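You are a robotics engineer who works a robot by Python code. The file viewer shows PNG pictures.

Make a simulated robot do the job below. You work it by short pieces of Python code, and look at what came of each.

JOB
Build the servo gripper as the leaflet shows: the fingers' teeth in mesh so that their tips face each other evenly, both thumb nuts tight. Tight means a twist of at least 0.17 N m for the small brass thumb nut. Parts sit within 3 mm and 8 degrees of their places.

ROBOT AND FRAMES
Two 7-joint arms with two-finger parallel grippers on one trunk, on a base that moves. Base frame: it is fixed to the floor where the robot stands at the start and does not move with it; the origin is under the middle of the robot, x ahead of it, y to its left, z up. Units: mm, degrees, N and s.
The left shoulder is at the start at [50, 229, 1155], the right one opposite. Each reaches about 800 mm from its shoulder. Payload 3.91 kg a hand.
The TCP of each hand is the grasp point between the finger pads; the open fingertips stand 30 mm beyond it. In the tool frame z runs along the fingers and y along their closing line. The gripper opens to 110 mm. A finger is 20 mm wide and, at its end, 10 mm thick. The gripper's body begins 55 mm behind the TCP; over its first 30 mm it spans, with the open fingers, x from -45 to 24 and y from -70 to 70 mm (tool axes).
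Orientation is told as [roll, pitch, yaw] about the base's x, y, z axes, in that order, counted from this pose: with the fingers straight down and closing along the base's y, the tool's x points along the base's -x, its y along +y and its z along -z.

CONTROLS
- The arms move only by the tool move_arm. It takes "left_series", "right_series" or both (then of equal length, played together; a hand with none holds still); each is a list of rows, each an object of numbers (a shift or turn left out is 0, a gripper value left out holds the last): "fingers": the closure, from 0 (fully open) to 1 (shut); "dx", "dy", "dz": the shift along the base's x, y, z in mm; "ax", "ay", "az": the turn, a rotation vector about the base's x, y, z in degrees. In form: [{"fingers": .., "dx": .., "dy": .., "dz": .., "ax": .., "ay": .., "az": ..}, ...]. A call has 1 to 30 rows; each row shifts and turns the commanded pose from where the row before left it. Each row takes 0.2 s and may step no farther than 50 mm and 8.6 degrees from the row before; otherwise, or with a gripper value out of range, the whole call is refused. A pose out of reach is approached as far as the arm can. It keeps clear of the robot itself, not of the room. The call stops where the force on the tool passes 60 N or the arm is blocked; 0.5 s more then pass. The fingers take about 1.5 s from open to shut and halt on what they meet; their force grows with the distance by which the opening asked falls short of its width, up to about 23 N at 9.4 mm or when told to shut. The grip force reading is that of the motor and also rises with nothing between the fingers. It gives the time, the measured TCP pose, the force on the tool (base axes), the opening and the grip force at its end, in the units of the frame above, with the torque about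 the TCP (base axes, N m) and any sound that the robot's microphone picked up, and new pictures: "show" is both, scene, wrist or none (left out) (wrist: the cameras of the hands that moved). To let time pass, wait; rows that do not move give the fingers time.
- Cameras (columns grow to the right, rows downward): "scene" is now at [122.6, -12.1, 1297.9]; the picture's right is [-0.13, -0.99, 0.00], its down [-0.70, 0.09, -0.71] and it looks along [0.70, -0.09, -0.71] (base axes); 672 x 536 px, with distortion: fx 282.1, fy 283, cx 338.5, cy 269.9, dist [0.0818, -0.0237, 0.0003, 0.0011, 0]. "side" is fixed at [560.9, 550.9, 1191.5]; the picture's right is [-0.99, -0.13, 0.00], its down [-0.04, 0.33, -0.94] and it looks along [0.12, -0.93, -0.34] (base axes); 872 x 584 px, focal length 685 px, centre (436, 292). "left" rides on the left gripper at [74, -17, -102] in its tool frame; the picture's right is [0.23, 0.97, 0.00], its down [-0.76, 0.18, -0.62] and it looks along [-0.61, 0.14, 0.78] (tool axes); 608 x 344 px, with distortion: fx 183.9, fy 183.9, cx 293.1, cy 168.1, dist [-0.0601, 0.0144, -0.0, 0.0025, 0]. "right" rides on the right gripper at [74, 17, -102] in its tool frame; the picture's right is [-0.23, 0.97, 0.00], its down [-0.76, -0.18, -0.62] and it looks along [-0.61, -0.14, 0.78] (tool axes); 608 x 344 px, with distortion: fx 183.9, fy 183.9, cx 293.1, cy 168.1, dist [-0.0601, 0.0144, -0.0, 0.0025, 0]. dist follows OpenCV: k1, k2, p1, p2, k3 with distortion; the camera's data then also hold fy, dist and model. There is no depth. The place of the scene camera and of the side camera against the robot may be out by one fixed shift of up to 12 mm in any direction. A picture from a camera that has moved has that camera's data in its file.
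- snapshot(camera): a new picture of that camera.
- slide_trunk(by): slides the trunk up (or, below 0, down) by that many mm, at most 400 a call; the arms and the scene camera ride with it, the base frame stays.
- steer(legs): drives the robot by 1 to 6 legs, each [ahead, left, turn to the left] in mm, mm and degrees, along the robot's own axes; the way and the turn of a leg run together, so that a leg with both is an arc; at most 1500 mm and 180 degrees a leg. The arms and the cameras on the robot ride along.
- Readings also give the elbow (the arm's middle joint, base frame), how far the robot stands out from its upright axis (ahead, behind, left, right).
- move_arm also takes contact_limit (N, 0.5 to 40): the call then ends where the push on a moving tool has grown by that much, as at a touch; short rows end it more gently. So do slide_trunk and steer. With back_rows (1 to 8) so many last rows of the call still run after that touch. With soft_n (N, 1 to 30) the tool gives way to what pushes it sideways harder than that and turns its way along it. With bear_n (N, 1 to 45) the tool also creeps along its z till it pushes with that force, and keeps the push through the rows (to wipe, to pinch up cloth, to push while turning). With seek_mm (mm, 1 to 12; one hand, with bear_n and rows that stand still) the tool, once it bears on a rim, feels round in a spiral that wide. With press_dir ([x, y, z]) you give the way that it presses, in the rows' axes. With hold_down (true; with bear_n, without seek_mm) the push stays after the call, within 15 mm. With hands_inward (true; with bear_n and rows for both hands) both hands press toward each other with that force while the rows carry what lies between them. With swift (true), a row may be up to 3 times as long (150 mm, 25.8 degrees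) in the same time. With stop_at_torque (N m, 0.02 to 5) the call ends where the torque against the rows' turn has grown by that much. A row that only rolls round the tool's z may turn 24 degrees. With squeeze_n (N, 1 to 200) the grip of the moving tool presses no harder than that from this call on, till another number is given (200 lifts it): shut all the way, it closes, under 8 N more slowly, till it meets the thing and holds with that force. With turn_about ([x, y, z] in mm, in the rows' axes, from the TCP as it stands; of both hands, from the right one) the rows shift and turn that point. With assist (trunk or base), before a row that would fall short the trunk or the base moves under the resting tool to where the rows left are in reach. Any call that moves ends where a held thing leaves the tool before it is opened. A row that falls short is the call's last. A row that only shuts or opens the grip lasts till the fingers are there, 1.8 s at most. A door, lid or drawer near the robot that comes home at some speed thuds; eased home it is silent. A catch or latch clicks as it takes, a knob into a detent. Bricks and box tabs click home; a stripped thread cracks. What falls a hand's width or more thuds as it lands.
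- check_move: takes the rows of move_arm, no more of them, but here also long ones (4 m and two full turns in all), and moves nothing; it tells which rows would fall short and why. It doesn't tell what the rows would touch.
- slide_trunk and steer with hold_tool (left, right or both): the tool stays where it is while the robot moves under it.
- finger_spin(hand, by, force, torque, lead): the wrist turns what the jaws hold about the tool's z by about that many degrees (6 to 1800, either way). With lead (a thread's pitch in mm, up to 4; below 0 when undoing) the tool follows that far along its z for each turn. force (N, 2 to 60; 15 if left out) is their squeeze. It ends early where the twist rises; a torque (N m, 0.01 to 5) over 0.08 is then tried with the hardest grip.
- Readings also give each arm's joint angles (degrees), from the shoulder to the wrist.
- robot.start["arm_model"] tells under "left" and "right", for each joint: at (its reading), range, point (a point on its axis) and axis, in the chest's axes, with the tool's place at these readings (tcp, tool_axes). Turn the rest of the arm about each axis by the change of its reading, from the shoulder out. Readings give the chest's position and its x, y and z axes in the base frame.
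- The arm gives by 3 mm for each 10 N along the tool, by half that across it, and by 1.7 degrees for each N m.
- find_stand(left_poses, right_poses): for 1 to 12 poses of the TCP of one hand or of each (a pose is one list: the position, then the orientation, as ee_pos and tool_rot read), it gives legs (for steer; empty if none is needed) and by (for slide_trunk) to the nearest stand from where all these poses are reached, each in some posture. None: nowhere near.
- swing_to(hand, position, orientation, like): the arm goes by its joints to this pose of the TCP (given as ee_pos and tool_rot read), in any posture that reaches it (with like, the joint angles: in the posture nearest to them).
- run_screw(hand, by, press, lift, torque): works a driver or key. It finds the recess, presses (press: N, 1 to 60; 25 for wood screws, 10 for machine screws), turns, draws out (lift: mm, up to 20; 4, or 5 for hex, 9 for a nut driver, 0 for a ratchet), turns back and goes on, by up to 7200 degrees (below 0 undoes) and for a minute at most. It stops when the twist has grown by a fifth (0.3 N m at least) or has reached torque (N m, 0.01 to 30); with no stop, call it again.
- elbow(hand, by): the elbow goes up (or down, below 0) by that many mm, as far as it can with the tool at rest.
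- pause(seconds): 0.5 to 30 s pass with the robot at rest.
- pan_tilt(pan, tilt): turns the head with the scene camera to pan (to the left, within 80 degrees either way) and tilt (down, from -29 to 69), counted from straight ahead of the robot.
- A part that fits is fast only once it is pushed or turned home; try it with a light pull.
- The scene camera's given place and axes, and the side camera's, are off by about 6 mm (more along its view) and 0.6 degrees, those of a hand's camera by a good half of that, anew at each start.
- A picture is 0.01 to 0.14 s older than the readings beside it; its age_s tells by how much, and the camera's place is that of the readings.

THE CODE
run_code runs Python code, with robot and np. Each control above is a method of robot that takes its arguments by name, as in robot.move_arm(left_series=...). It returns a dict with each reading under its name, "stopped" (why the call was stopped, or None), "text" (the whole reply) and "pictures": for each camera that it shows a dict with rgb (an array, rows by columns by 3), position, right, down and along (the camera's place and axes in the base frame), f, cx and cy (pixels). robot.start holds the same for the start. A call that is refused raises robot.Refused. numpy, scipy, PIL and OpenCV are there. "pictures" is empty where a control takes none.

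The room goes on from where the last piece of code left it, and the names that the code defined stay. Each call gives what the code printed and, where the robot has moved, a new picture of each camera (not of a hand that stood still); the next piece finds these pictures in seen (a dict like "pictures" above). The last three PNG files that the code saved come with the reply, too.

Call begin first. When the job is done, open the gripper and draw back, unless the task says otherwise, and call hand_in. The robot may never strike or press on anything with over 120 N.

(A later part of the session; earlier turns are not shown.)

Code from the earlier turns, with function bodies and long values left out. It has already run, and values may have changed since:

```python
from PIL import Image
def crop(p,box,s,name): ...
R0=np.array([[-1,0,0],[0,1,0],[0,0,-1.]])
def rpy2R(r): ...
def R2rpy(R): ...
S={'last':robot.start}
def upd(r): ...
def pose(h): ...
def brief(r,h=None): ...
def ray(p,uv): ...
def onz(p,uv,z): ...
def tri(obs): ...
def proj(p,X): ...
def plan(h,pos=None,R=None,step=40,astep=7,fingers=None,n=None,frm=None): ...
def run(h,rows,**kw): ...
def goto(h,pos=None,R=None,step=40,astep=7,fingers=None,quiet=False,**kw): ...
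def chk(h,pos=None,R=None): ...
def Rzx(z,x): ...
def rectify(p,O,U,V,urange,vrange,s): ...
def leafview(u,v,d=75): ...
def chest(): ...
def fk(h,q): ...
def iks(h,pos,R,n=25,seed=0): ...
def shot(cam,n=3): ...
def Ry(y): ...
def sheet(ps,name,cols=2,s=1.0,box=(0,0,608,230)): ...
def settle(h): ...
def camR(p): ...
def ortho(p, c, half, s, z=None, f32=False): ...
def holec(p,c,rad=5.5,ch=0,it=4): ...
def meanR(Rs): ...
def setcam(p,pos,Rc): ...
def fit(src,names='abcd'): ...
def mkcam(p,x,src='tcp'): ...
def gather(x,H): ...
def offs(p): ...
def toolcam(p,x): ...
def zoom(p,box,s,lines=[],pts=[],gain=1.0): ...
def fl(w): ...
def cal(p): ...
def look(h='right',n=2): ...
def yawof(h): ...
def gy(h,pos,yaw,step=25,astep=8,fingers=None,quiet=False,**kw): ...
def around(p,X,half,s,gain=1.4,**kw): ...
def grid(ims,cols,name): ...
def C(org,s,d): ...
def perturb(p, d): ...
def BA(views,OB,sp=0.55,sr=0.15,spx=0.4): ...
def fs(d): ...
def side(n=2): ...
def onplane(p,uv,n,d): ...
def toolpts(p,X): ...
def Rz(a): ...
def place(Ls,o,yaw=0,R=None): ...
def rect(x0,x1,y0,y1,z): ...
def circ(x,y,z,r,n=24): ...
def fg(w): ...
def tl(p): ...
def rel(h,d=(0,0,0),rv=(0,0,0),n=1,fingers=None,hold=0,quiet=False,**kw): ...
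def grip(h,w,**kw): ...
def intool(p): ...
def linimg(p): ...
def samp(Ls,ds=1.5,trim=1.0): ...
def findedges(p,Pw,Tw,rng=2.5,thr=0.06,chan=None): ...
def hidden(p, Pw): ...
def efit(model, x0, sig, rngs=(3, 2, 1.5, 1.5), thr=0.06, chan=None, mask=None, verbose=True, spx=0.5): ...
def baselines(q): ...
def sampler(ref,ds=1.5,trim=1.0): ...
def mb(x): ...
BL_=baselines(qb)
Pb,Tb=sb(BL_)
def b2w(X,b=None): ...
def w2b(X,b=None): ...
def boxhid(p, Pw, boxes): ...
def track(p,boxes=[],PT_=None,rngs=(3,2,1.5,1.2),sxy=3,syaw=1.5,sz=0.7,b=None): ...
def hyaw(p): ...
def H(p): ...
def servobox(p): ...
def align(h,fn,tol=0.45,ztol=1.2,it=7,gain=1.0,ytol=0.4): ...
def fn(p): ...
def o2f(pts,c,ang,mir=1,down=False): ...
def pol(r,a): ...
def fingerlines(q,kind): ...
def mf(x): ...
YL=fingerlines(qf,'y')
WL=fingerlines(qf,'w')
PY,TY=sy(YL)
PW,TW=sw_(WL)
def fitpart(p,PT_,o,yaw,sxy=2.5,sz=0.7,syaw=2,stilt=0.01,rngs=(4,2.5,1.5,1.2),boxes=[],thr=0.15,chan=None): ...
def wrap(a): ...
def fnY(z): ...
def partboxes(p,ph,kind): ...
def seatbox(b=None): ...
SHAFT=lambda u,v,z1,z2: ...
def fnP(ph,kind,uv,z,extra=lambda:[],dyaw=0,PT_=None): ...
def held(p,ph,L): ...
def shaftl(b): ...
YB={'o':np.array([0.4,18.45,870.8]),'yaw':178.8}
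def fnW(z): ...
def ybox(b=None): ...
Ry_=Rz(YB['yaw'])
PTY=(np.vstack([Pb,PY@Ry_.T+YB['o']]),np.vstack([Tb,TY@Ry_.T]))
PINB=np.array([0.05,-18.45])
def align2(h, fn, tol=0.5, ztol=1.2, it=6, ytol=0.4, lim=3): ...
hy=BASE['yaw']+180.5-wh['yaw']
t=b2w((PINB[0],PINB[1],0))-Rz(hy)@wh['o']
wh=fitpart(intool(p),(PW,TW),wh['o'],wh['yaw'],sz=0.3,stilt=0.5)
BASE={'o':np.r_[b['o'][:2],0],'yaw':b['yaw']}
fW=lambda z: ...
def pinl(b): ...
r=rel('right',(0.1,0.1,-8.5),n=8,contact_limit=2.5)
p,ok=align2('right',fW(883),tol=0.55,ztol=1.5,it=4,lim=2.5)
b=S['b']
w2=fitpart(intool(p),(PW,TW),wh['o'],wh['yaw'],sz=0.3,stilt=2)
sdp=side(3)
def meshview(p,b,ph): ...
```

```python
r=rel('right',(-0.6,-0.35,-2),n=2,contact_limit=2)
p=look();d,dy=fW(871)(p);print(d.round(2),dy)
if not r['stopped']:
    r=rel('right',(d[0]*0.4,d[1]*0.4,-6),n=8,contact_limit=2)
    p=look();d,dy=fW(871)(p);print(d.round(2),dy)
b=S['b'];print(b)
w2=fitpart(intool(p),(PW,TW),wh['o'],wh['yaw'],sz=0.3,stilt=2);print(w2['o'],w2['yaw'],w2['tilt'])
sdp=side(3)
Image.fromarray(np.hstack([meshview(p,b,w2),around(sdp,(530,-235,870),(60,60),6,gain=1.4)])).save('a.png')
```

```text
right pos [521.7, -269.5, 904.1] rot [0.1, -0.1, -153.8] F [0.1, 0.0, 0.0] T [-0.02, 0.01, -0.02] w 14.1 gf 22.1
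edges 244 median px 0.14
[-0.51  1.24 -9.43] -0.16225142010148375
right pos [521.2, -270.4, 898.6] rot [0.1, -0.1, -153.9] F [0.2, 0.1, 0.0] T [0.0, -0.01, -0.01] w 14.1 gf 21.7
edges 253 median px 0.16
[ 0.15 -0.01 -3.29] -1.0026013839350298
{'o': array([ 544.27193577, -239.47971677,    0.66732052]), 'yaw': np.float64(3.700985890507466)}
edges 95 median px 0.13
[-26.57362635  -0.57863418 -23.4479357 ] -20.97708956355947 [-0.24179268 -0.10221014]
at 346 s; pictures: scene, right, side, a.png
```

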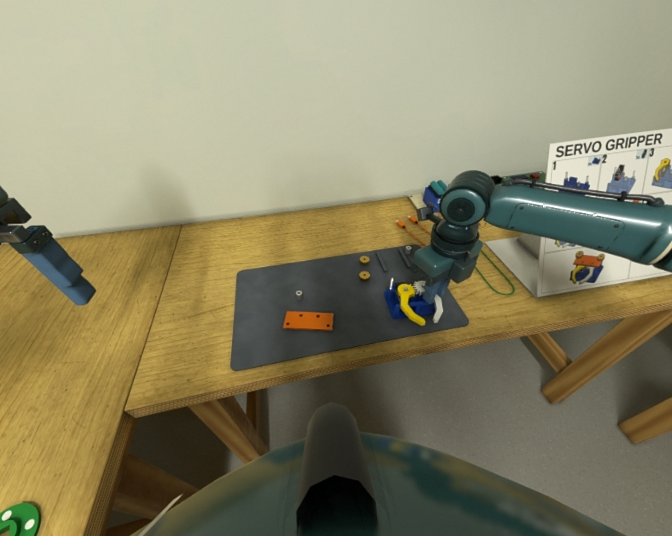

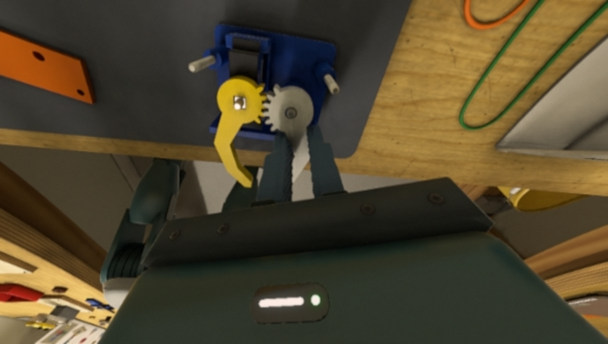

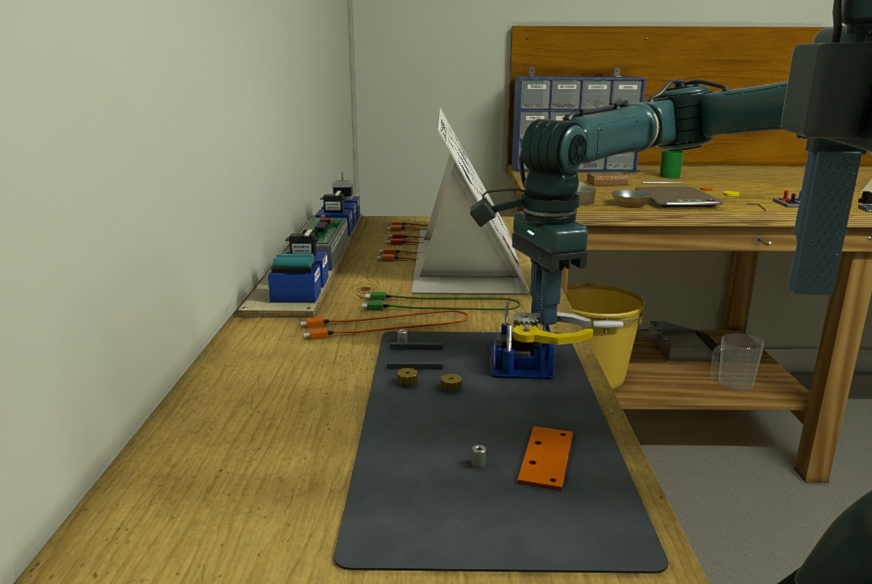

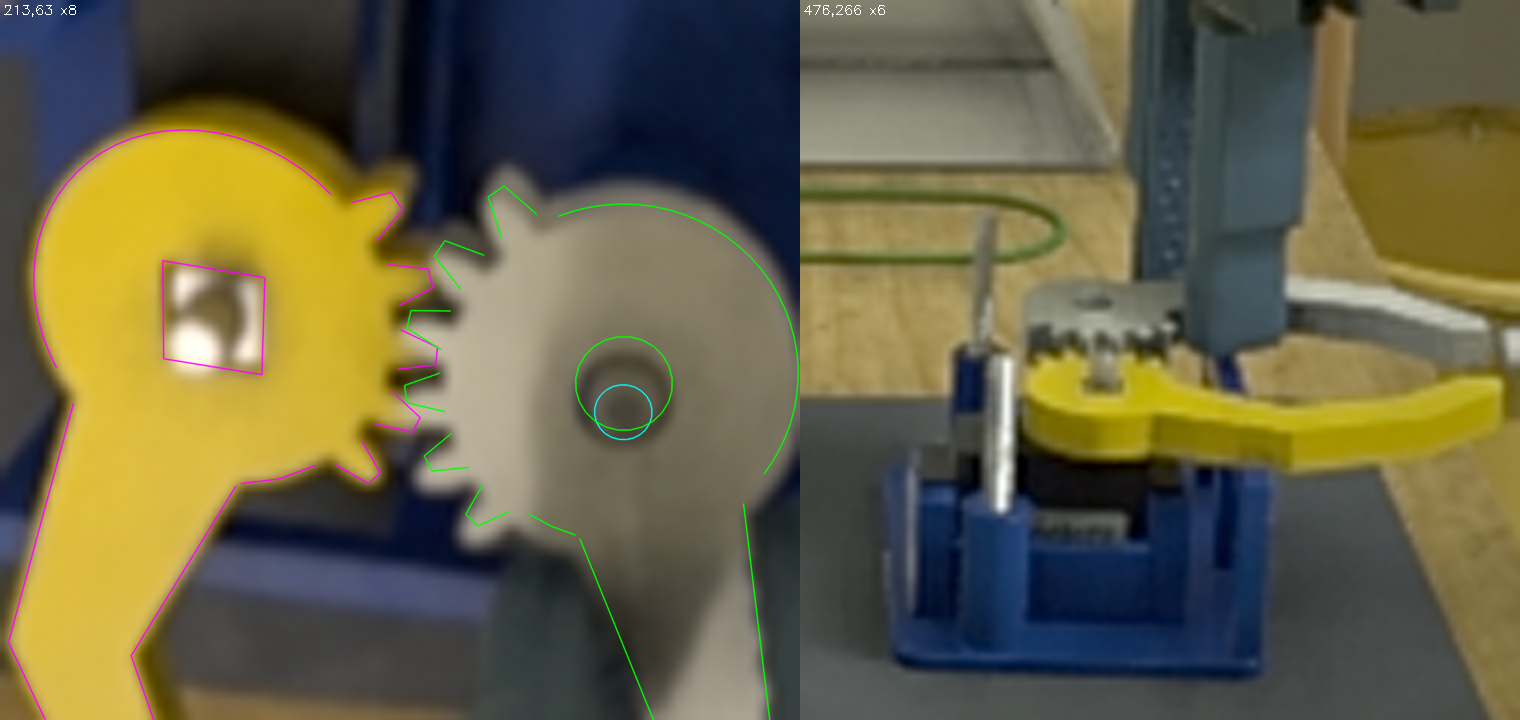

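```python
BASE={'o':np.r_[b['o'][:2],0],'yaw':b['yaw']}
r=rel('right',(0,0,-6),n=10,contact_limit=3)
p=look();d,dy=fW(871)(p);print(d.round(2),dy);b=S['b'];print(b)
w2=fitpart(intool(p),(PW,TW),wh['o'],wh['yaw'],sz=0.3,stilt=2);print(w2['o'],w2['yaw'],w2['tilt'])
if abs(d[2])<1.5:
    grip('right',24)
    rel('right',(0,0,25),n=8,contact_limit=2.5)
    rel('right',(0,0,15),n=2,fingers=0)
    p=look(n=3)
    def wbox(b=None):
        b=b or BASE
        fake={'tcp':np.zeros(3),'R':R0};return partboxes(fake,{'o':b2w(WB['o']-[0,0,0.8],b),'R':Rz(b['yaw']+WB['yaw'])},'w')
    WB={'o':np.array([0,-18.45,870.8]),'yaw':181.}
    b=track(p,seatbox()+ybox()+wbox(),PT_=PTY);print(b)
    w=fitpart(p,(PW,TW),b2w(WB['o'],b),b['yaw']+181,sz=1.5,stilt=2);print('white in base',w2b(w['o'],b).round(2),round(w['yaw']-b['yaw']-180,2),w['tilt'].round(2))
sdp=side(3)
Image.fromarray(np.hstack([around(p,b2w((-25,0,871)),(66,60),6,gain=1.2),around(sdp,(520,-235,870),(60,60),6,gain=1.4)])).save('a.png')
```

```text
right pos [520.7, -269.5, 895.4] rot [0.1, -0.1, -153.9] F [0.2, 0.5, -0.1] T [0.03, -0.03, -0.01] w 14.1 gf 22.4
STOPPED: stopped in row 10 (right hand): the force on the tool changed by as much as was asked; the commanded pose now lies on the row's line, as far along as the tool got
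edges 246 median px 0.16
[-0.3  -0.   -0.04] -1.4948410564454662
{'o': array([ 5.42888370e+02, -2.38845150e+02,  5.11279705e-01]), 'yaw': np.float64(3.155921717350059)}
edges 87 median px 0.1
[-26.70982196  -0.53440456 -23.45414681] -20.886060805972477 [-0.44438585 -0.04811794]
right pos [520.7, -269.4, 895.5] rot [0.1, -0.1, -153.9] F [-1.8, -0.1, -0.1] T [0.01, -0.01, 0.04] w 23.9 gf 0.1
right pos [522.4, -269.1, 919.8] rot [0.1, -0.1, -153.9] F [-0.2, 0.6, -0.3] T [0.02, 0.03, -0.01] w 23.9 gf 0.0
right pos [520.1, -269.7, 935.4] rot [0.1, 0.0, -153.8] F [0.1, 0.4, 0.2] T [0.05, 0.02, -0.01] w 79.1 gf 0.7
edges 274 median px 0.17
{'o': array([ 542.32267738, -239.35653256,    0.81251349]), 'yaw': np.float64(3.2642243026422704)}
edges 172 median px 0.09
white in base [ 1.3000e-01 -1.8460e+01  8.7058e+02] 1.83 [-0.12 -0.  ]
at 353 s; pictures: scene, right, side, a.png
```

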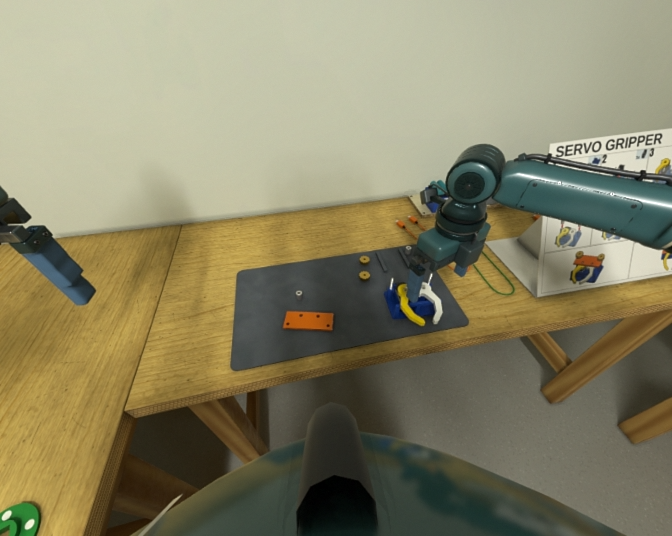

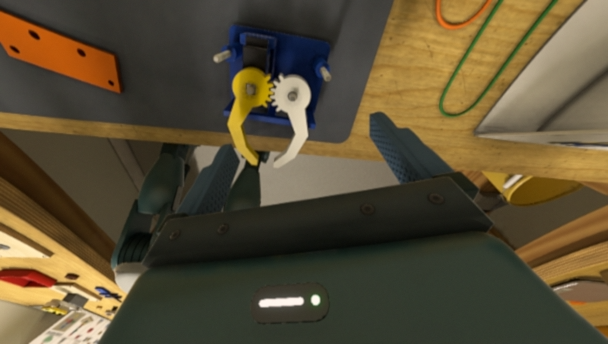

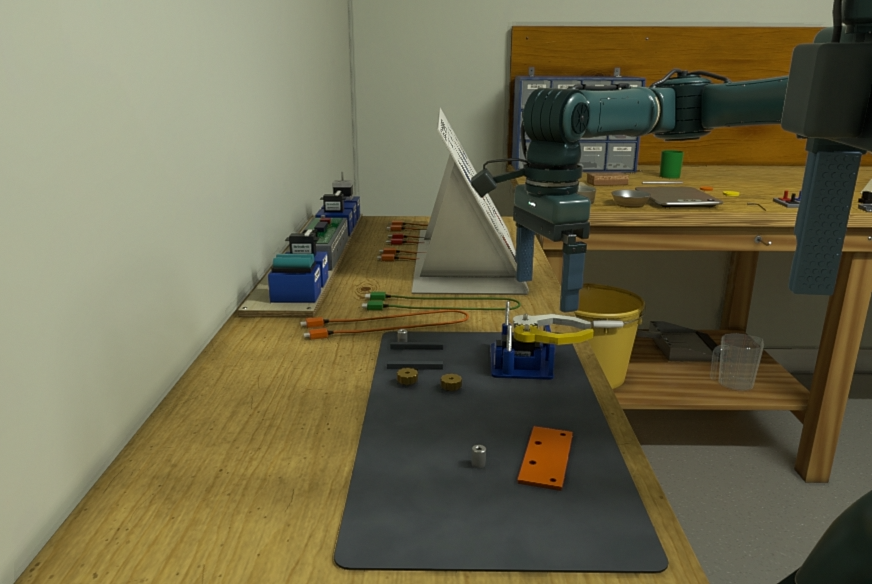

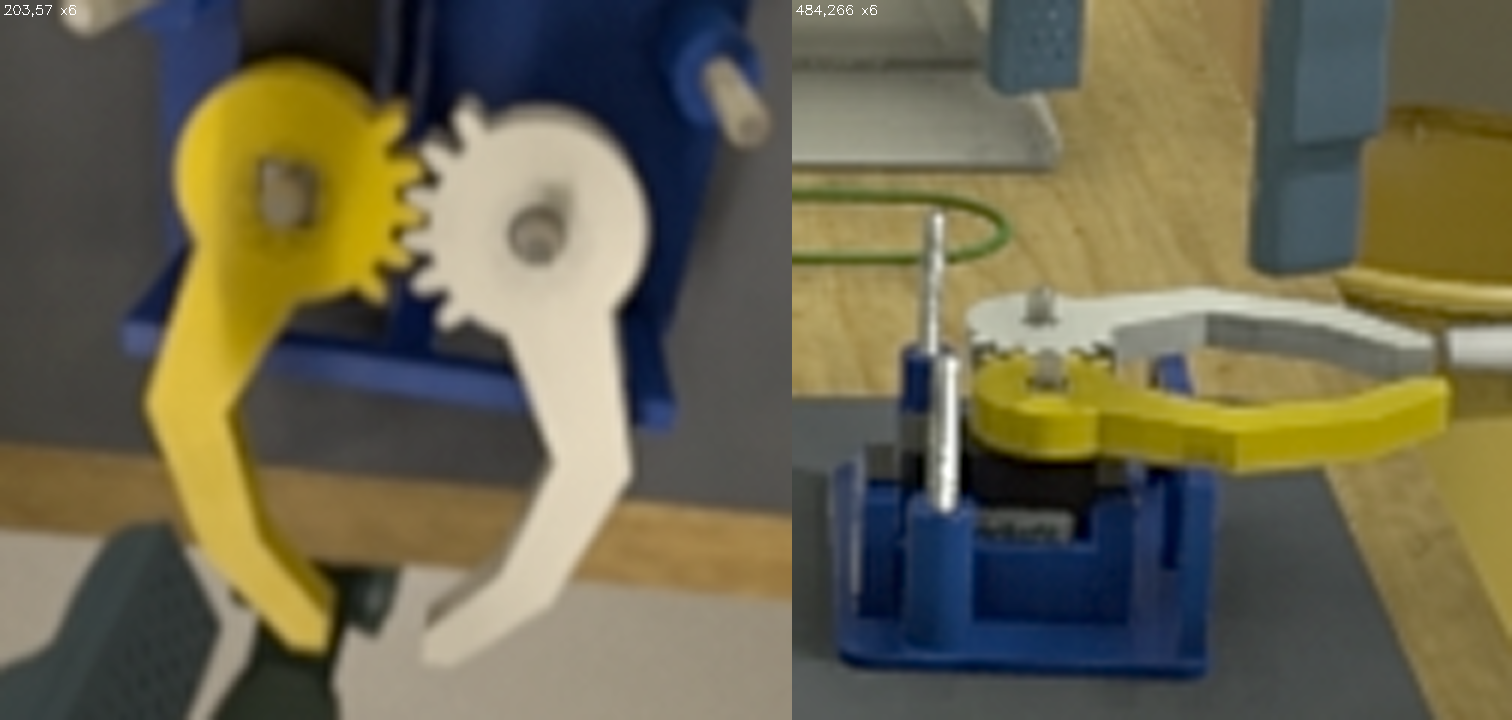

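```python
BASE={'o':np.r_[b['o'][:2],0],'yaw':b['yaw']}
WB={'o':np.array([0.13,-18.46,870.7]),'yaw':181.8}
Rw_=Rz(WB['yaw'])
PTYW=(np.vstack([PTY[0],PW@Rw_.T+WB['o']]),np.vstack([PTY[1],TW@Rw_.T]))
print(tri([(sdp,(478.7,448.5)),(seen['scene'],(299,293))]),tri([(sdp,(402.3,331)),(seen['scene'],(408.5,248))]))
G=[]
gy('right',(600,-200,945),150)
gy('right',(660,-190,900),95);G.append(look(n=3))
gy('right',(690,-215,900),5);G.append(look(n=3))
gy('right',(670,-200,900),-70);G.append(look(n=3))
gy('right',(620,-80,900),0)
gy('right',(615,-5,880),5);G.append(look(n=3))
gy('right',(590,10,880),90);G.append(look(n=3))
grid([ortho(p,(660,-200,830),(55,95),3.5)[0] for p in G[:3]],2,'a.png')
grid([ortho(p,(589,-2,838),(25,25),12)[0] for p in G[3:]],2,'b.png')
```

```text
(array([587.55174447, -15.08942481, 831.01071253]), [2.13, 2.13]) (array([ 710.28879691, -290.136622  ,  831.25149293]), [3.22, 3.22])
right pos [602.2, -200.9, 943.7] rot [0.3, -0.4, 149.5] F [0.0, 0.0, 0.4] T [0.03, -0.01, 0.02] w 109.9 gf 0.1
right pos [660.0, -188.4, 900.1] rot [-0.2, 0.2, 95.3] F [-0.4, 0.3, -0.3] T [-0.04, 0.03, -0.01] w 109.9 gf 0.1
right pos [690.1, -215.0, 900.7] rot [0.0, 0.3, 4.7] F [-0.1, 0.3, 0.4] T [-0.01, 0.02, 0.02] w 109.9 gf 0.0
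right pos [667.9, -200.4, 898.5] rot [0.0, -0.4, -70.4] F [-1.0, 0.0, 0.6] T [0.02, -0.05, 0.0] w 109.9 gf 0.1
right pos [621.9, -81.5, 899.9] rot [0.0, 0.0, 0.2] F [0.6, 0.0, -0.6] T [-0.01, -0.01, -0.03] w 109.9 gf 0.0
right pos [613.4, -1.9, 881.6] rot [0.0, -0.2, 4.6] F [0.5, 0.1, 0.5] T [0.03, -0.01, 0.03] w 109.9 gf 0.1
right pos [592.2, 8.7, 880.5] rot [0.0, 0.0, 90.1] F [-0.5, 0.1, -0.9] T [0.01, -0.04, 0.03] w 109.9 gf 0.1
at 370 s; pictures: scene, right, side, a.png, b.png
```

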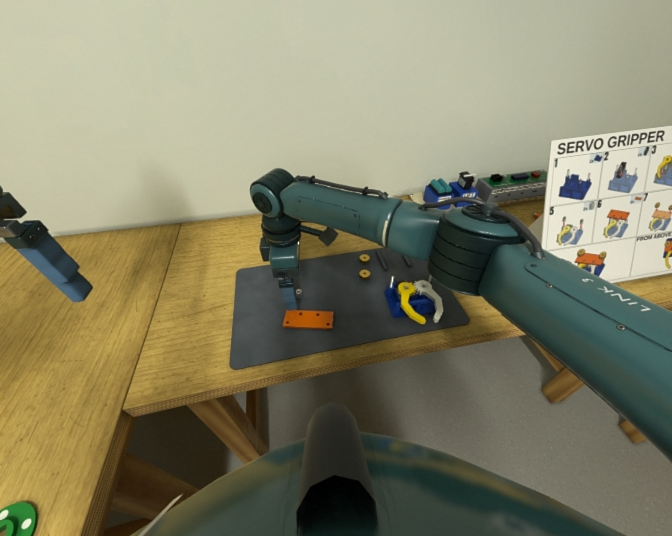

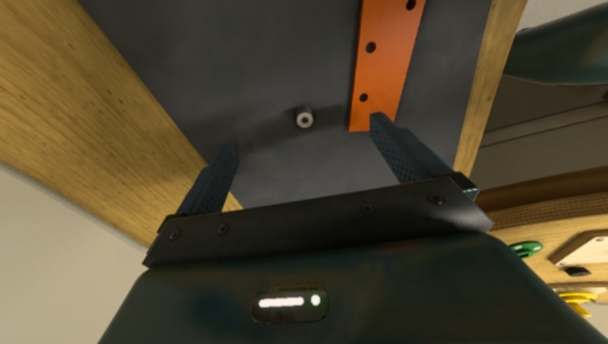

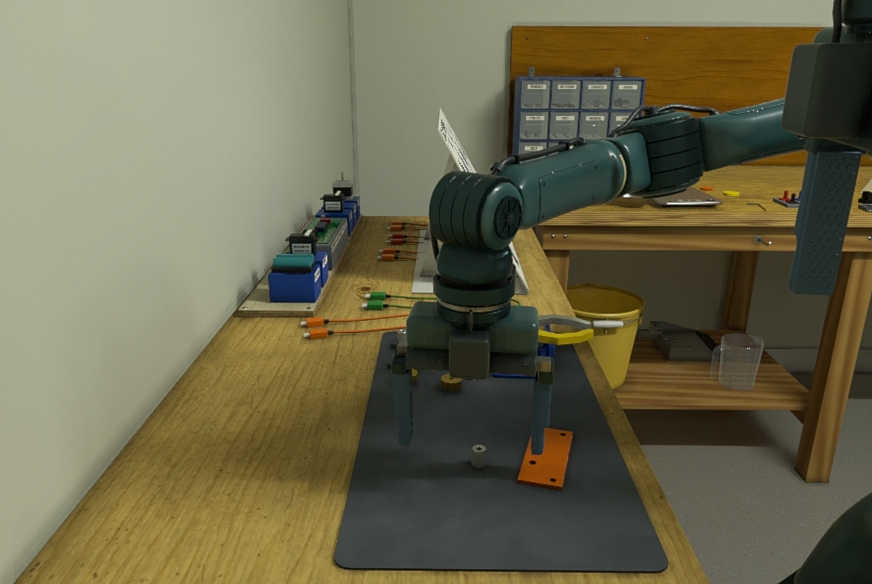

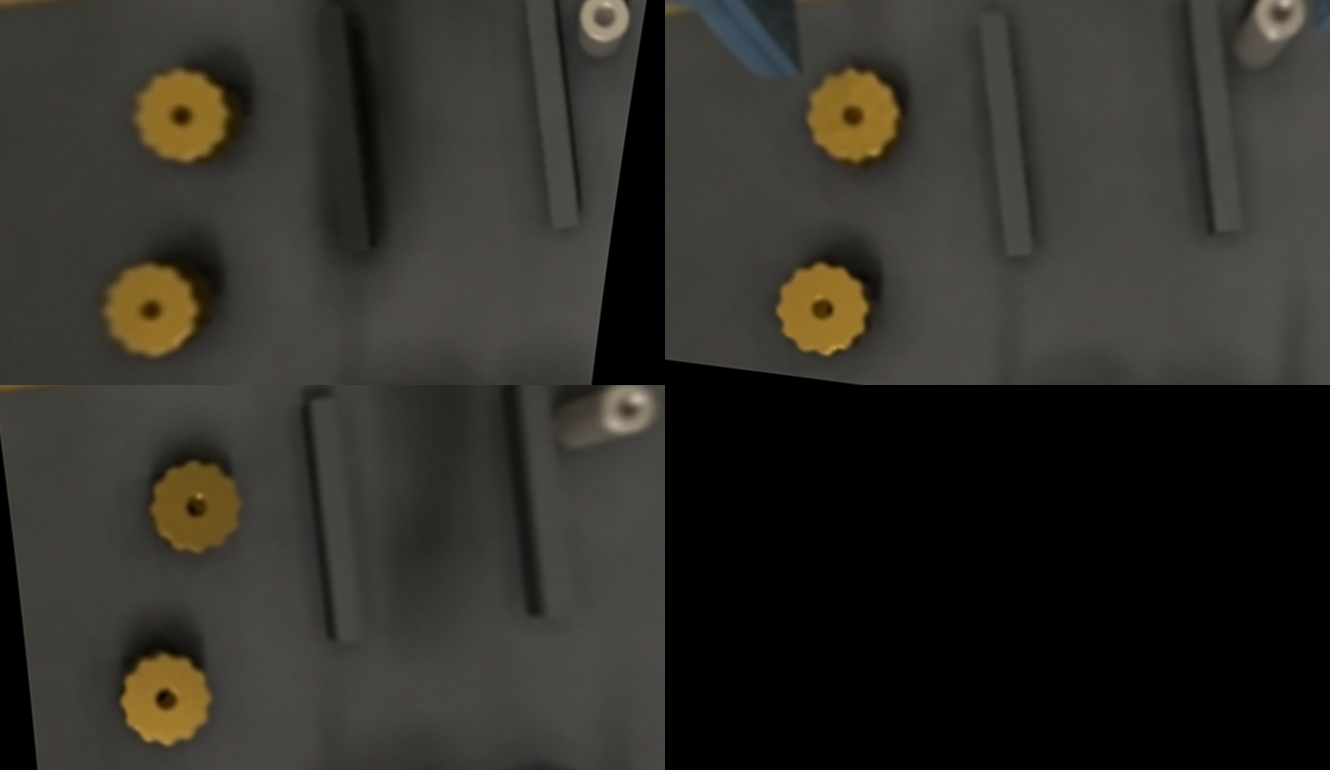

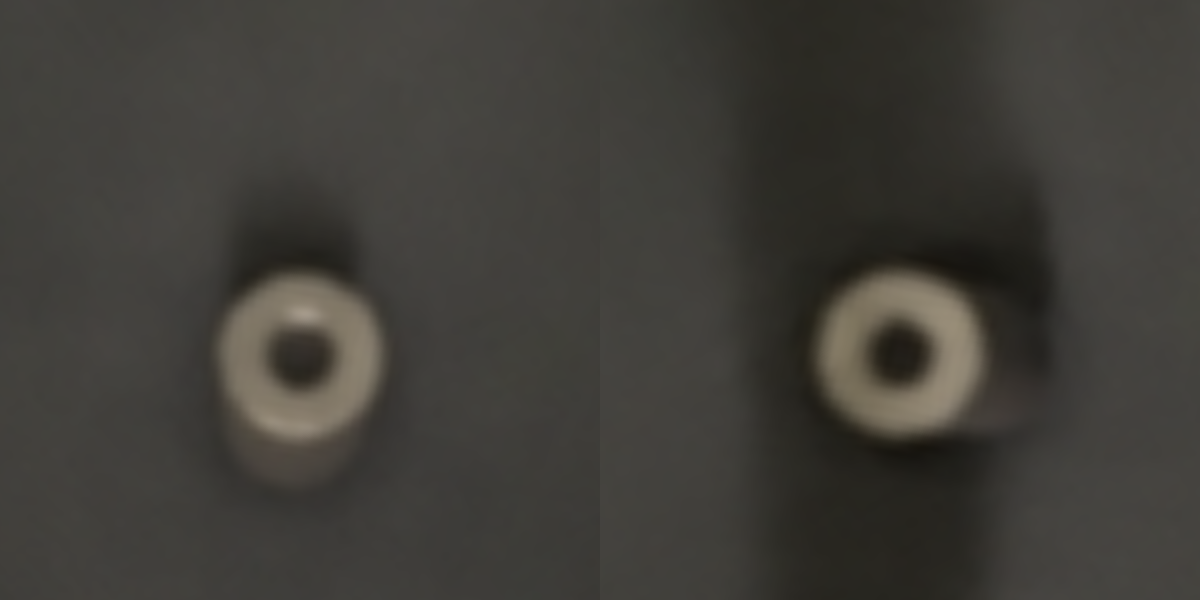

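```python
RING=[circ(0,0,0,6.8,32),circ(0,0,0,3.0,24)]
PR_,TR_=sampler(RING)(RING)
def fitring(p,o,PT_=None,sz=0.3,sxy=3,rngs=(4,2.5,1.5,1.2),**kw):
    return fitpart(p,PT_ or (PR_,TR_),o,0,sxy=sxy,sz=sz,syaw=0.01,rngs=rngs,**kw)['o']
def mr(x): return [(perturb(p,x[5+6*k:11+6*k]),*sampler(RING)(place([circ(0,0,0,x[3],32),circ(0,0,0,x[4],24)],x[:3]))) for k,p in enumerate(G[3:])]
for p in G: linimg(p)
x=efit(mr,np.r_[584.4,-2,838,6.8,3,np.zeros(12)],np.r_[2,2,2,1,1,np.tile([.55,.55,.55,.15,.15,.15],2)],rngs=(2,1.5,1.2),thr=0.15);print(x.round(2))
RING=[circ(0,0,0,x[3],32),circ(0,0,0,x[4],24)];PR_,TR_=sampler(RING)(RING)
SP1=x[:3].copy()
def fnS(o,z,yaw):
    def fn(p):
        c=fitring(p,o);S['c']=c
        return c+[0,0,z]-p['tcp'],0
    return fn
gy('right',(SP1[0],SP1[1],875),90,fingers=fg(36))
p,ok=align2('right',fnS(SP1,21,90),tol=0.9,ztol=1.0,it=5);c=S['c'];c0=H(p).T@(c-p['tcp']);print(c0)
Image.fromarray(around(p,c,(40,35),9,gain=1.4,lines=place(RING,c))).save('a.png')
```

```text
edges 112 median px 0.11
[ 5.8440e+02 -2.0300e+00  8.3784e+02  6.5400e+00  3.0800e+00  1.2000e-01
  6.0000e-02  2.0000e-02  0.0000e+00 -1.0000e-02 -0.0000e+00 -1.2000e-01
 -5.0000e-02 -1.0000e-02 -0.0000e+00  1.0000e-02 -0.0000e+00]
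right pos [583.6, -2.1, 875.8] rot [0.0, -0.1, 90.5] F [-0.4, -0.3, -0.1] T [-0.01, -0.01, 0.0] w 35.8 gf 0.1
edges 56 median px 0.14
0 need [  0.77   1.36 -16.71   0.  ] tcp [584.1  -2.1 875.6]
edges 56 median px 0.21
1 need [-0.28 -1.11  1.9   0.  ] tcp [ 5.848e+02 -3.000e-01  8.569e+02]
edges 56 median px 0.17
2 need [-0.12  0.18 -0.63  0.  ] tcp [ 5.850e+02 -7.000e-01  8.595e+02]
[  0.14749957   0.12451242 -21.63431098]
at 375 s; pictures: scene, right, side, a.png
```

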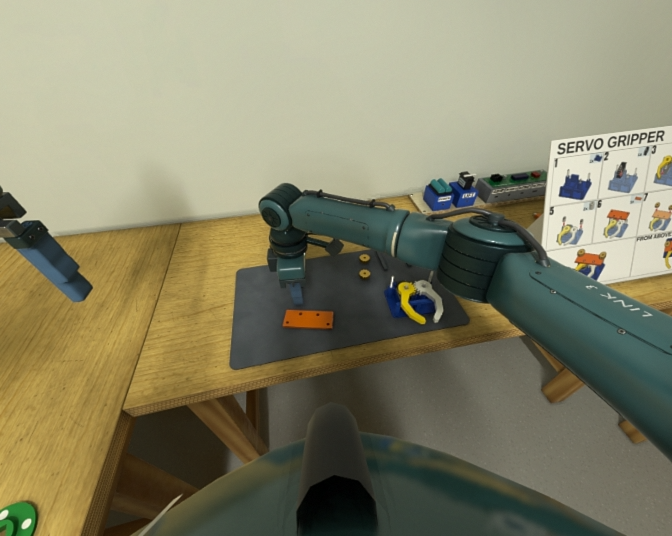

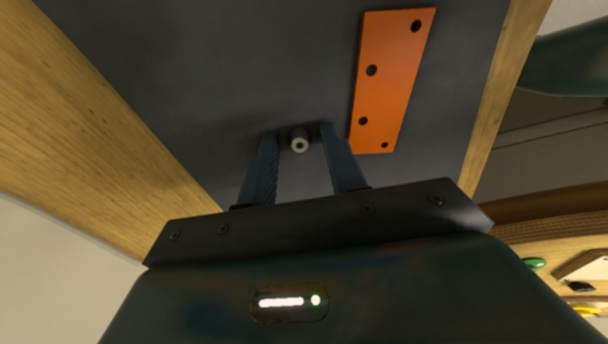

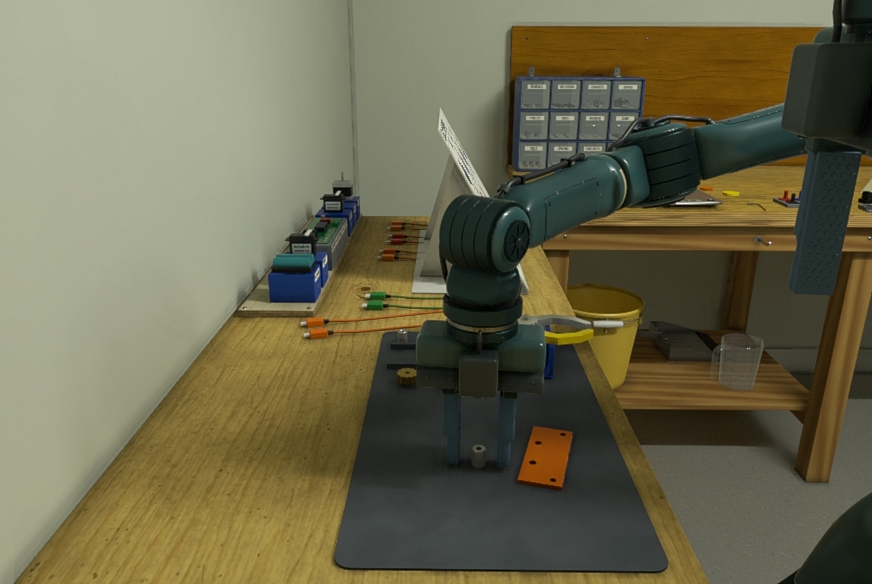

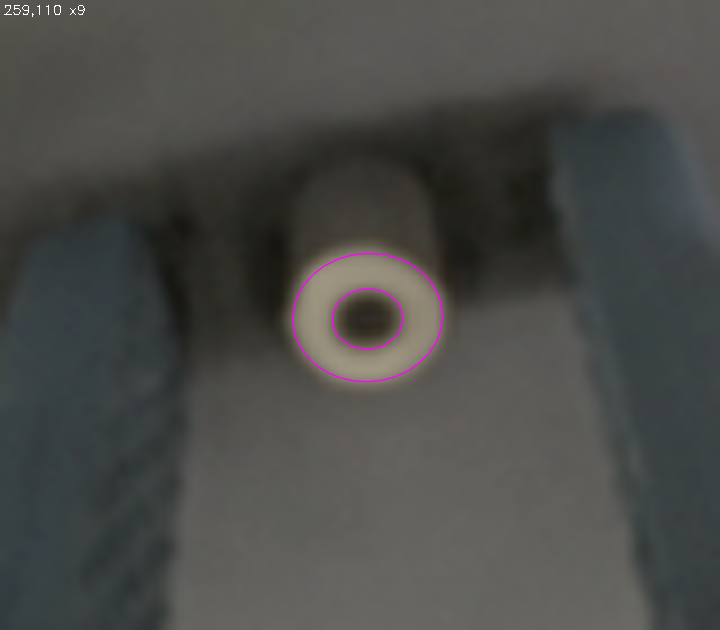

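```python
grip('right',0,squeeze_n=6);grip('right',0,squeeze_n=200)
rel('right',(0,0,8),n=2);rel('right',(0,0,80),n=4)
p=look(n=3);sh=fitring(intool(p),c0,sz=0.05);print(sh)
def spbox(p,sh,r=7.3,hgt=18): return [(p['tcp']+H(p)@sh,H(p),(-r,-r,-hgt),(r,r,0.5))]
def trk(p,extra=[],**kw): return track(p,seatbox()+ybox()+wbox()+extra,PT_=PTYW,**kw)
PLB=np.array([22.46,41.9]);PRB=np.array([22.46,-41.9])
t=b2w((*PLB,0))
gy('right',(t[0],t[1]+30,950),150)
PV=[]
for pos,yaw in [((t[0]+10,t[1]+10,940),150),((t[0]-20,t[1]-5,940),222)]:
    gy('right',pos,yaw);p=look(n=3);b=trk(p,spbox(p,sh),rngs=(4,2.5,1.5,1.2));print(b);PV.append((p,b))
def postl(b,zt=886): return place([circ(22.46,s*41.9,z,2.5) for s in(1,-1) for z in(853,zt)],b['o'],b['yaw'])
grid([around(p,b2w((22.46,s*41.9,872),b),(26,26),9,gain=1.2,lines=postl(b)) for p,b in PV for s in(1,-1)],2,'a.png')
```

```text
right pos [583.9, -0.7, 860.0] rot [0.0, -0.2, 90.4] F [0.9, 0.5, 0.2] T [0.04, 0.02, 0.01] w 12.4 gf 7.0
right pos [583.9, -0.7, 860.0] rot [0.0, -0.2, 90.4] F [-0.2, -0.8, 0.3] T [0.0, 0.03, -0.01] w 11.8 gf 22.4
right pos [584.4, -0.7, 866.9] rot [0.0, -0.2, 90.4] F [-0.3, -0.1, 0.6] T [-0.01, -0.01, -0.01] w 11.8 gf 22.7
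right pos [584.2, -3.5, 948.7] rot [0.0, -0.2, 90.4] F [-0.7, 0.5, 0.1] T [0.0, -0.03, -0.01] w 11.8 gf 22.6
edges 40 median px 0.27
[  0.20335117  -1.1101937  -21.63398466]
right pos [562.6, -163.7, 949.8] rot [-0.2, 0.5, 149.7] F [0.0, 0.0, 0.5] T [-0.02, 0.0, 0.03] w 11.8 gf 22.1
right pos [573.0, -187.1, 938.3] rot [0.0, -0.1, 150.1] F [0.5, -0.2, 0.2] T [-0.02, -0.03, -0.02] w 11.8 gf 23.1
edges 450 median px 0.13
{'o': array([ 5.42342890e+02, -2.40787423e+02,  3.85991409e-01]), 'yaw': np.float64(3.271671118384482)}
right pos [540.5, -200.3, 941.3] rot [0.1, -0.3, -137.8] F [0.5, -0.1, -1.5] T [0.0, -0.06, -0.01] w 11.8 gf 22.1
edges 197 median px 0.16
{'o': array([ 5.42331614e+02, -2.40922921e+02,  9.67598551e-02]), 'yaw': np.float64(3.189613538280165)}
at 387 s; pictures: scene, right, side, a.png
```

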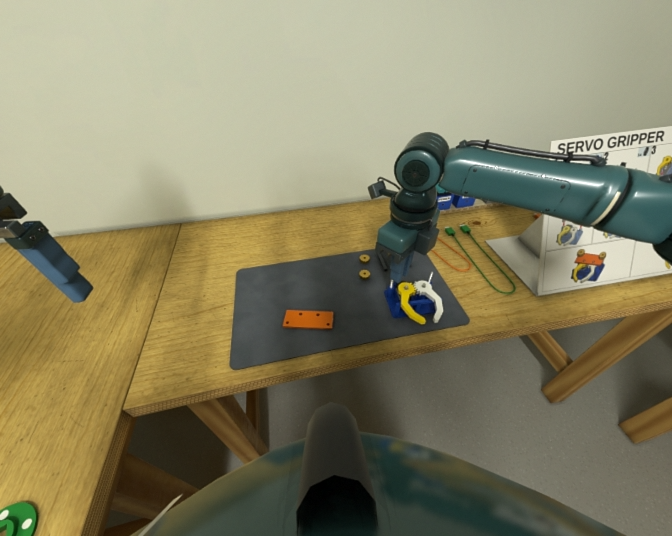

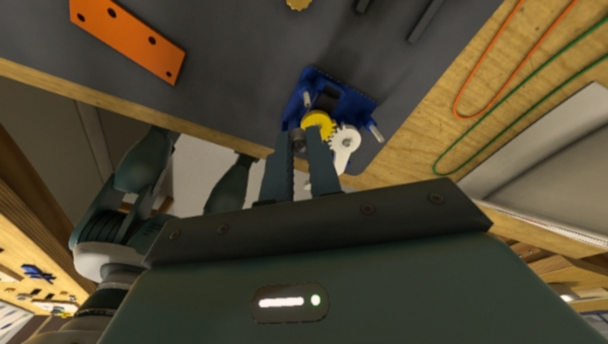

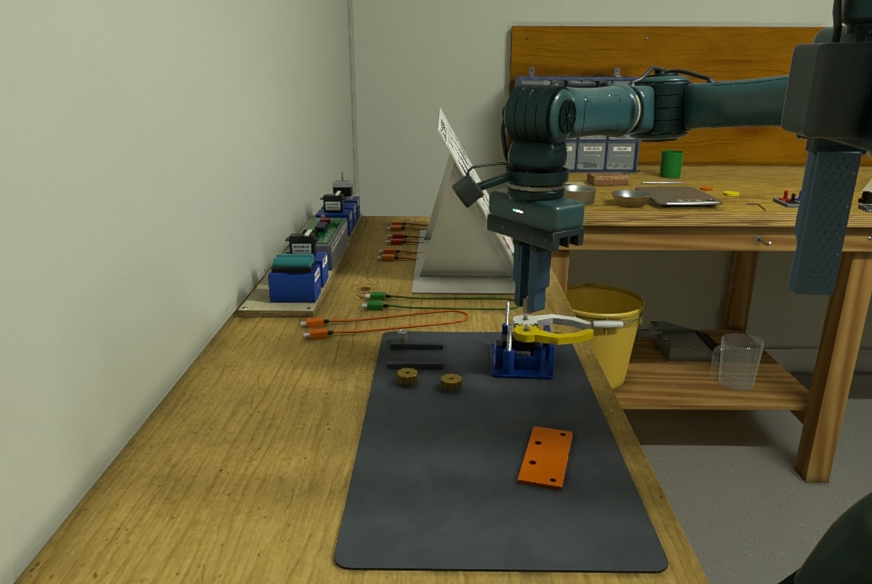

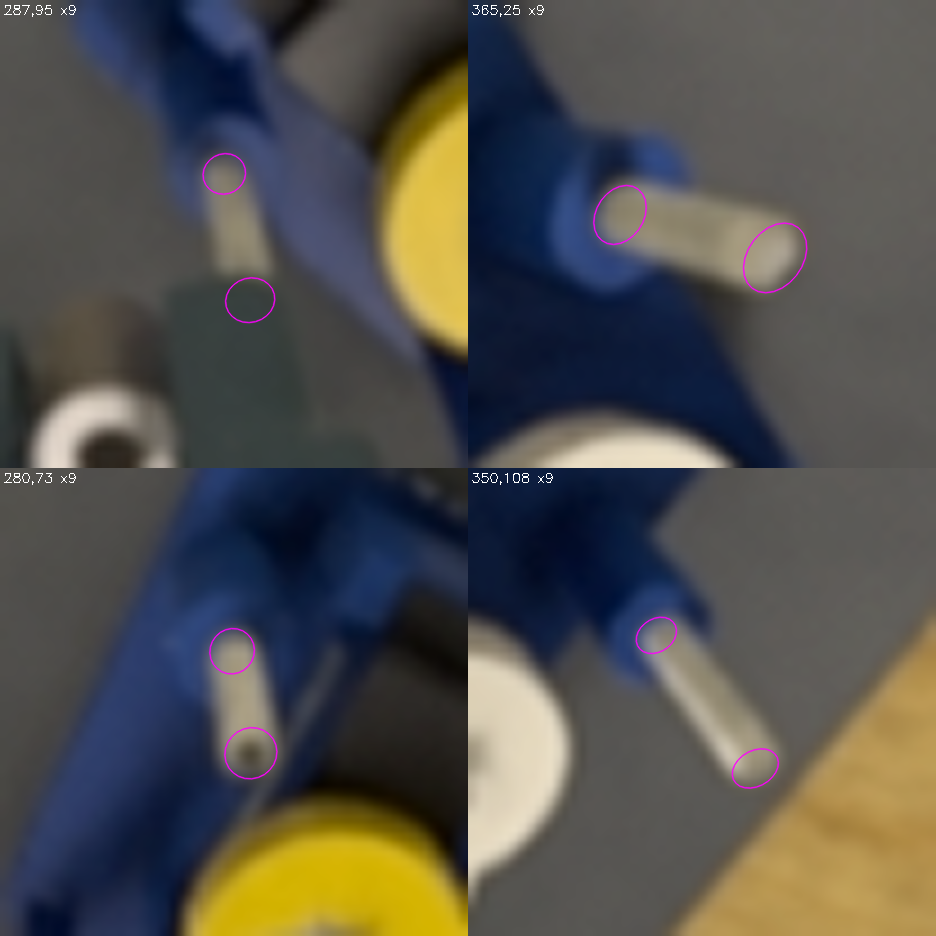

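```python
ims=[]
for p,b in PV:
    q=intool(p);s_=fitring(q,(0.15,0,-21.6),sz=0.05,rngs=(1.5,1.2));print(s_)
    ims.append(around(q,(0,0,-25),(24,24),14,gain=1.5,lines=place(RING,s_)+[(l,(0,255,0)) for l in place([circ(0,0,-18,6.54,32)],s_)]))
grid(ims,2,'a.png')
```

```text
edges 47 median px 0.36
[  0.30812478  -0.43534833 -21.60021073]
edges 37 median px 0.37
[  0.57210104  -0.30098318 -21.60011194]
at 387 s; pictures: a.png
```

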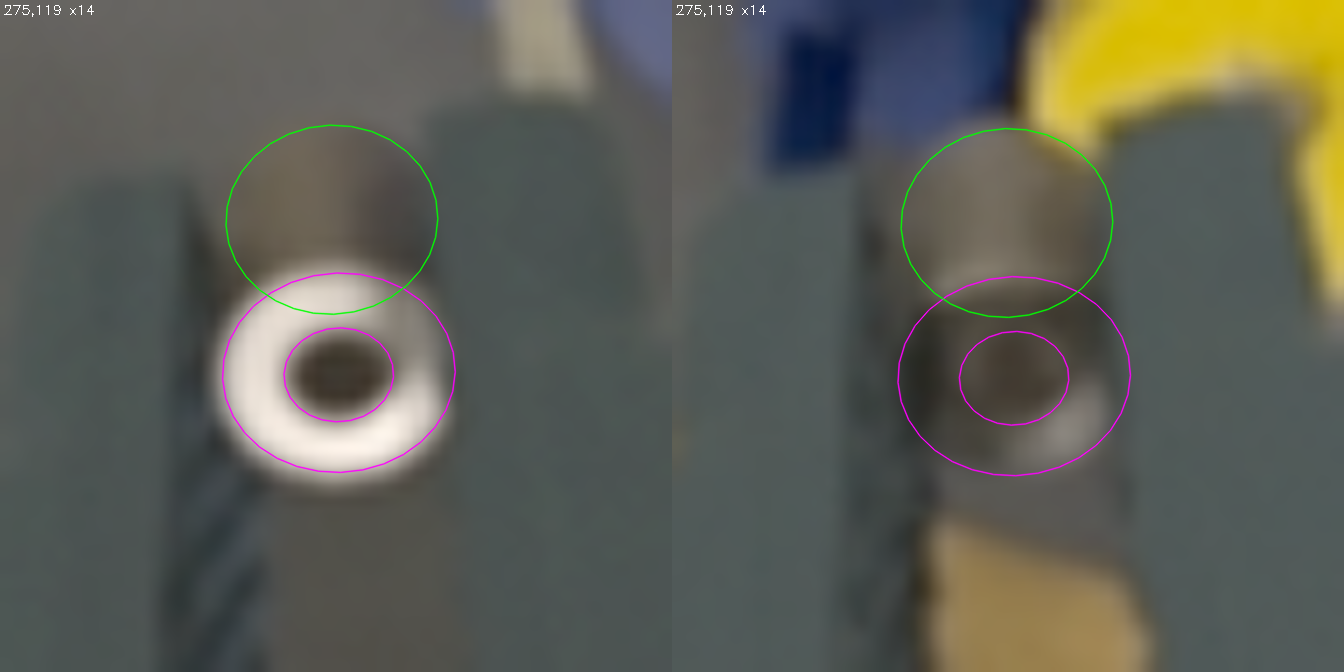

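```python
sh=np.array([0.2,-0.45,-21.6]);BASE={'o':np.array([542.34,-240.85,0]),'yaw':3.23}
PLB=np.array([22.6,41.9]);PRB=np.array([22.6,-41.9])
def fnSp(sh,uv,z,extra=lambda:[],r=7.3,hgt=18):
    def fn(p):
        b=trk(p,spbox(p,sh,r,hgt)+extra());S['b']=b
        return b2w((uv[0],uv[1],z),b)-(p['tcp']+H(p)@sh),0
    return fn
t=b2w((*PLB,0))
gy('right',(t[0],t[1],938),222)
p,ok=align2('right',fnSp(sh,PLB,907.5),tol=0.5,ztol=1.2,it=7);b=S['b']
sdp=side(3)
Image.fromarray(np.hstack([around(p,b2w((*PLB,890)),(30,30),12,gain=1.4,lines=postl(b)+[(l,(0,255,0)) for l in place([circ(0,0,-18,6.54,32),circ(0,0,-18,3,32)],p['tcp']+H(p)@sh)]),around(sdp,b2w((*PLB,885)),(30,30),12,gain=1.4)])).save('a.png')
```

```text
right pos [562.0, -198.2, 937.3] rot [0.1, -0.2, -137.9] F [0.0, 0.1, 0.0] T [0.05, 0.01, 0.0] w 11.8 gf 22.6
edges 133 median px 0.15
0 need [-0.83 -0.35 -8.09  0.  ] tcp [ 562.7 -198.1  937.3]
edges 135 median px 0.18
1 need [-1.11 -0.49 -1.01  0.  ] tcp [ 563.5 -197.9  930.4]
edges 134 median px 0.19
2 need [0.44 0.42 0.45 0.  ] tcp [ 561.9 -199.1  929. ]
edges 135 median px 0.18
3 need [ 0.57 -0.64  0.71  0.  ] tcp [ 562.3 -197.9  928.4]
edges 132 median px 0.18
4 need [-0.38  0.22  0.49  0.  ] tcp [ 563.2 -198.6  928.9]
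at 393 s; pictures: scene, right, side, a.png
```

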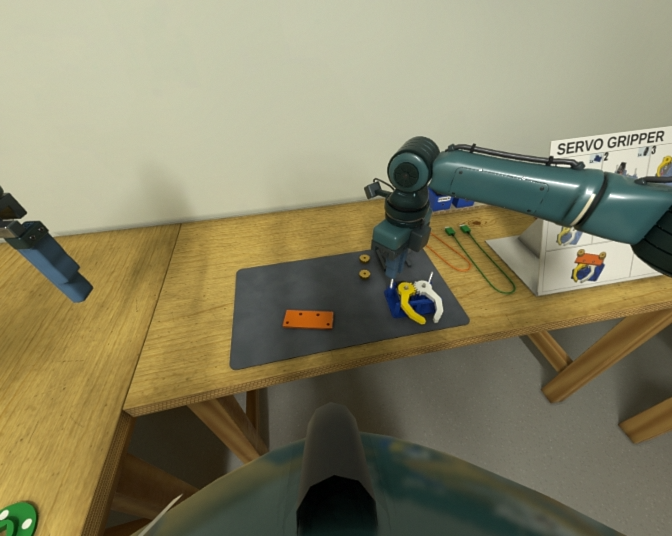

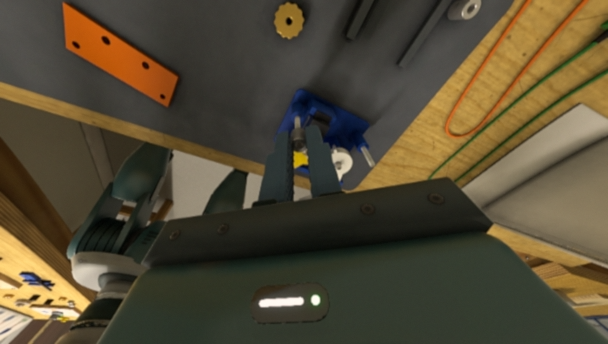

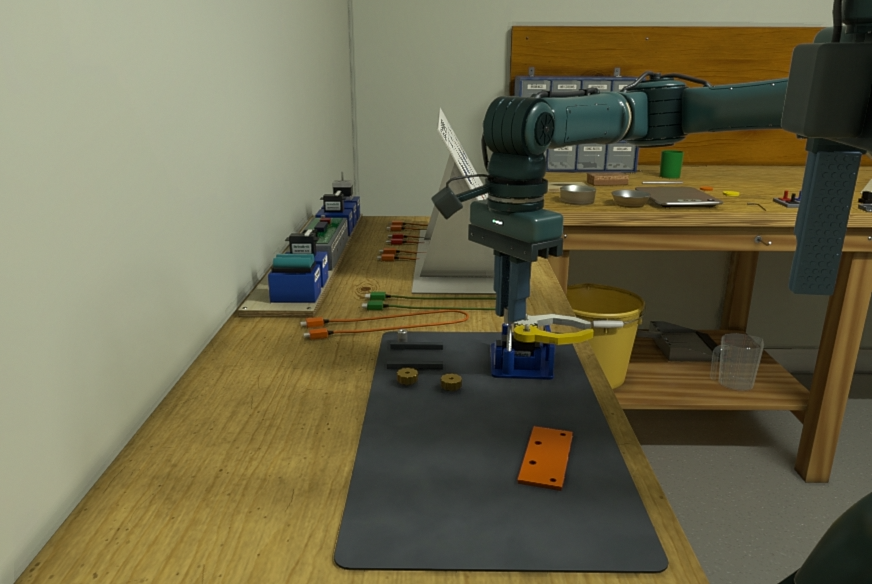

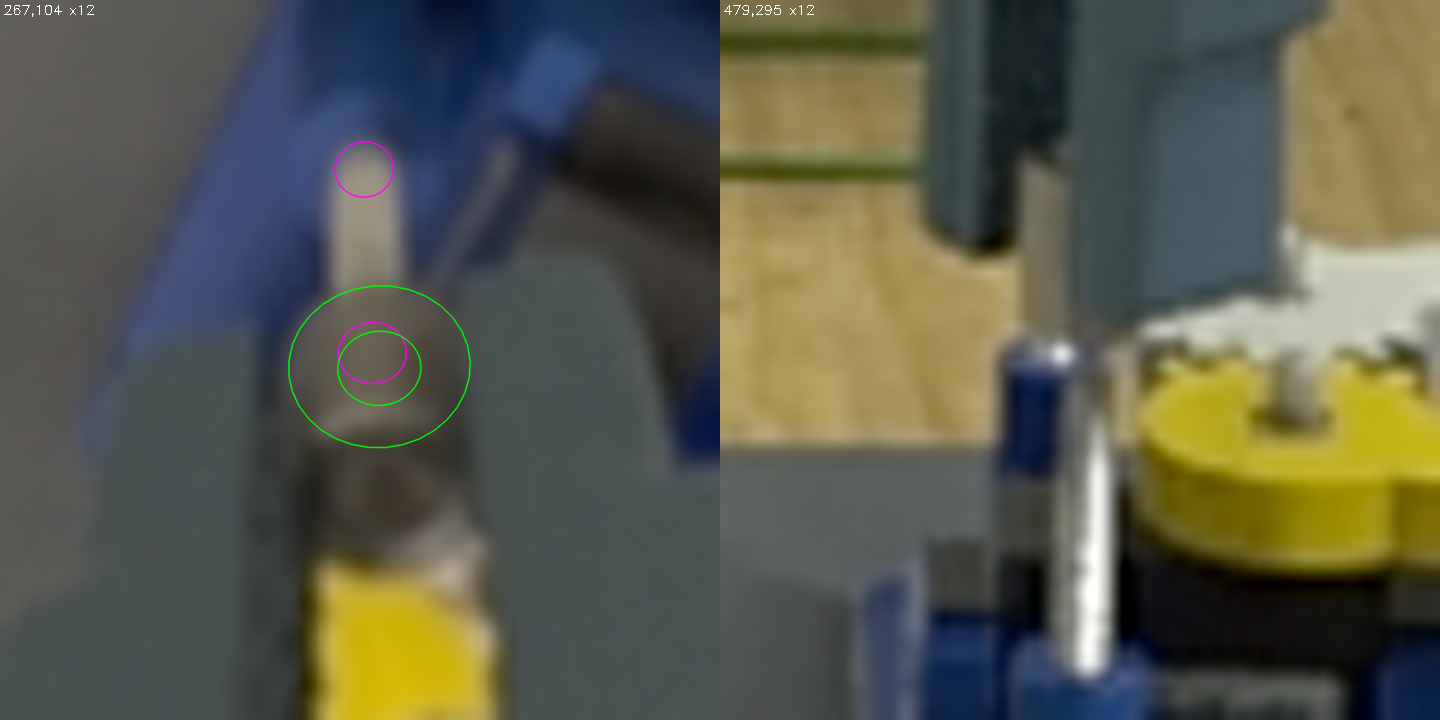

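```python
f=fnSp(sh,PLB,871)
r=rel('right',(-0.1,0,-10),n=12,contact_limit=2)
p=look();d,_=f(p);print(d.round(2),S['b']);b=S['b']
sdp=side(3)
Image.fromarray(np.hstack([around(p,b2w((*PLB,880)),(30,30),12,gain=1.4,lines=postl(b)),around(sdp,b2w((*PLB,875)),(30,30),12,gain=1.4)])).save('a.png')
```

```text
right pos [561.8, -199.1, 923.9] rot [0.1, -0.2, -137.9] F [-0.6, -0.3, -0.1] T [0.0, 0.03, -0.01] w 11.8 gf 22.2
STOPPED: stopped in row 10 (right hand): the force on the tool changed by as much as was asked; the commanded pose now lies on the row's line, as far along as the tool got
edges 127 median px 0.18
[ -0.12   0.53 -30.95] {'o': array([ 5.41579623e+02, -2.41280190e+02,  8.40417834e-02]), 'yaw': np.float64(2.9304464596072077)}
at 396 s; pictures: scene, right, side, a.png
```

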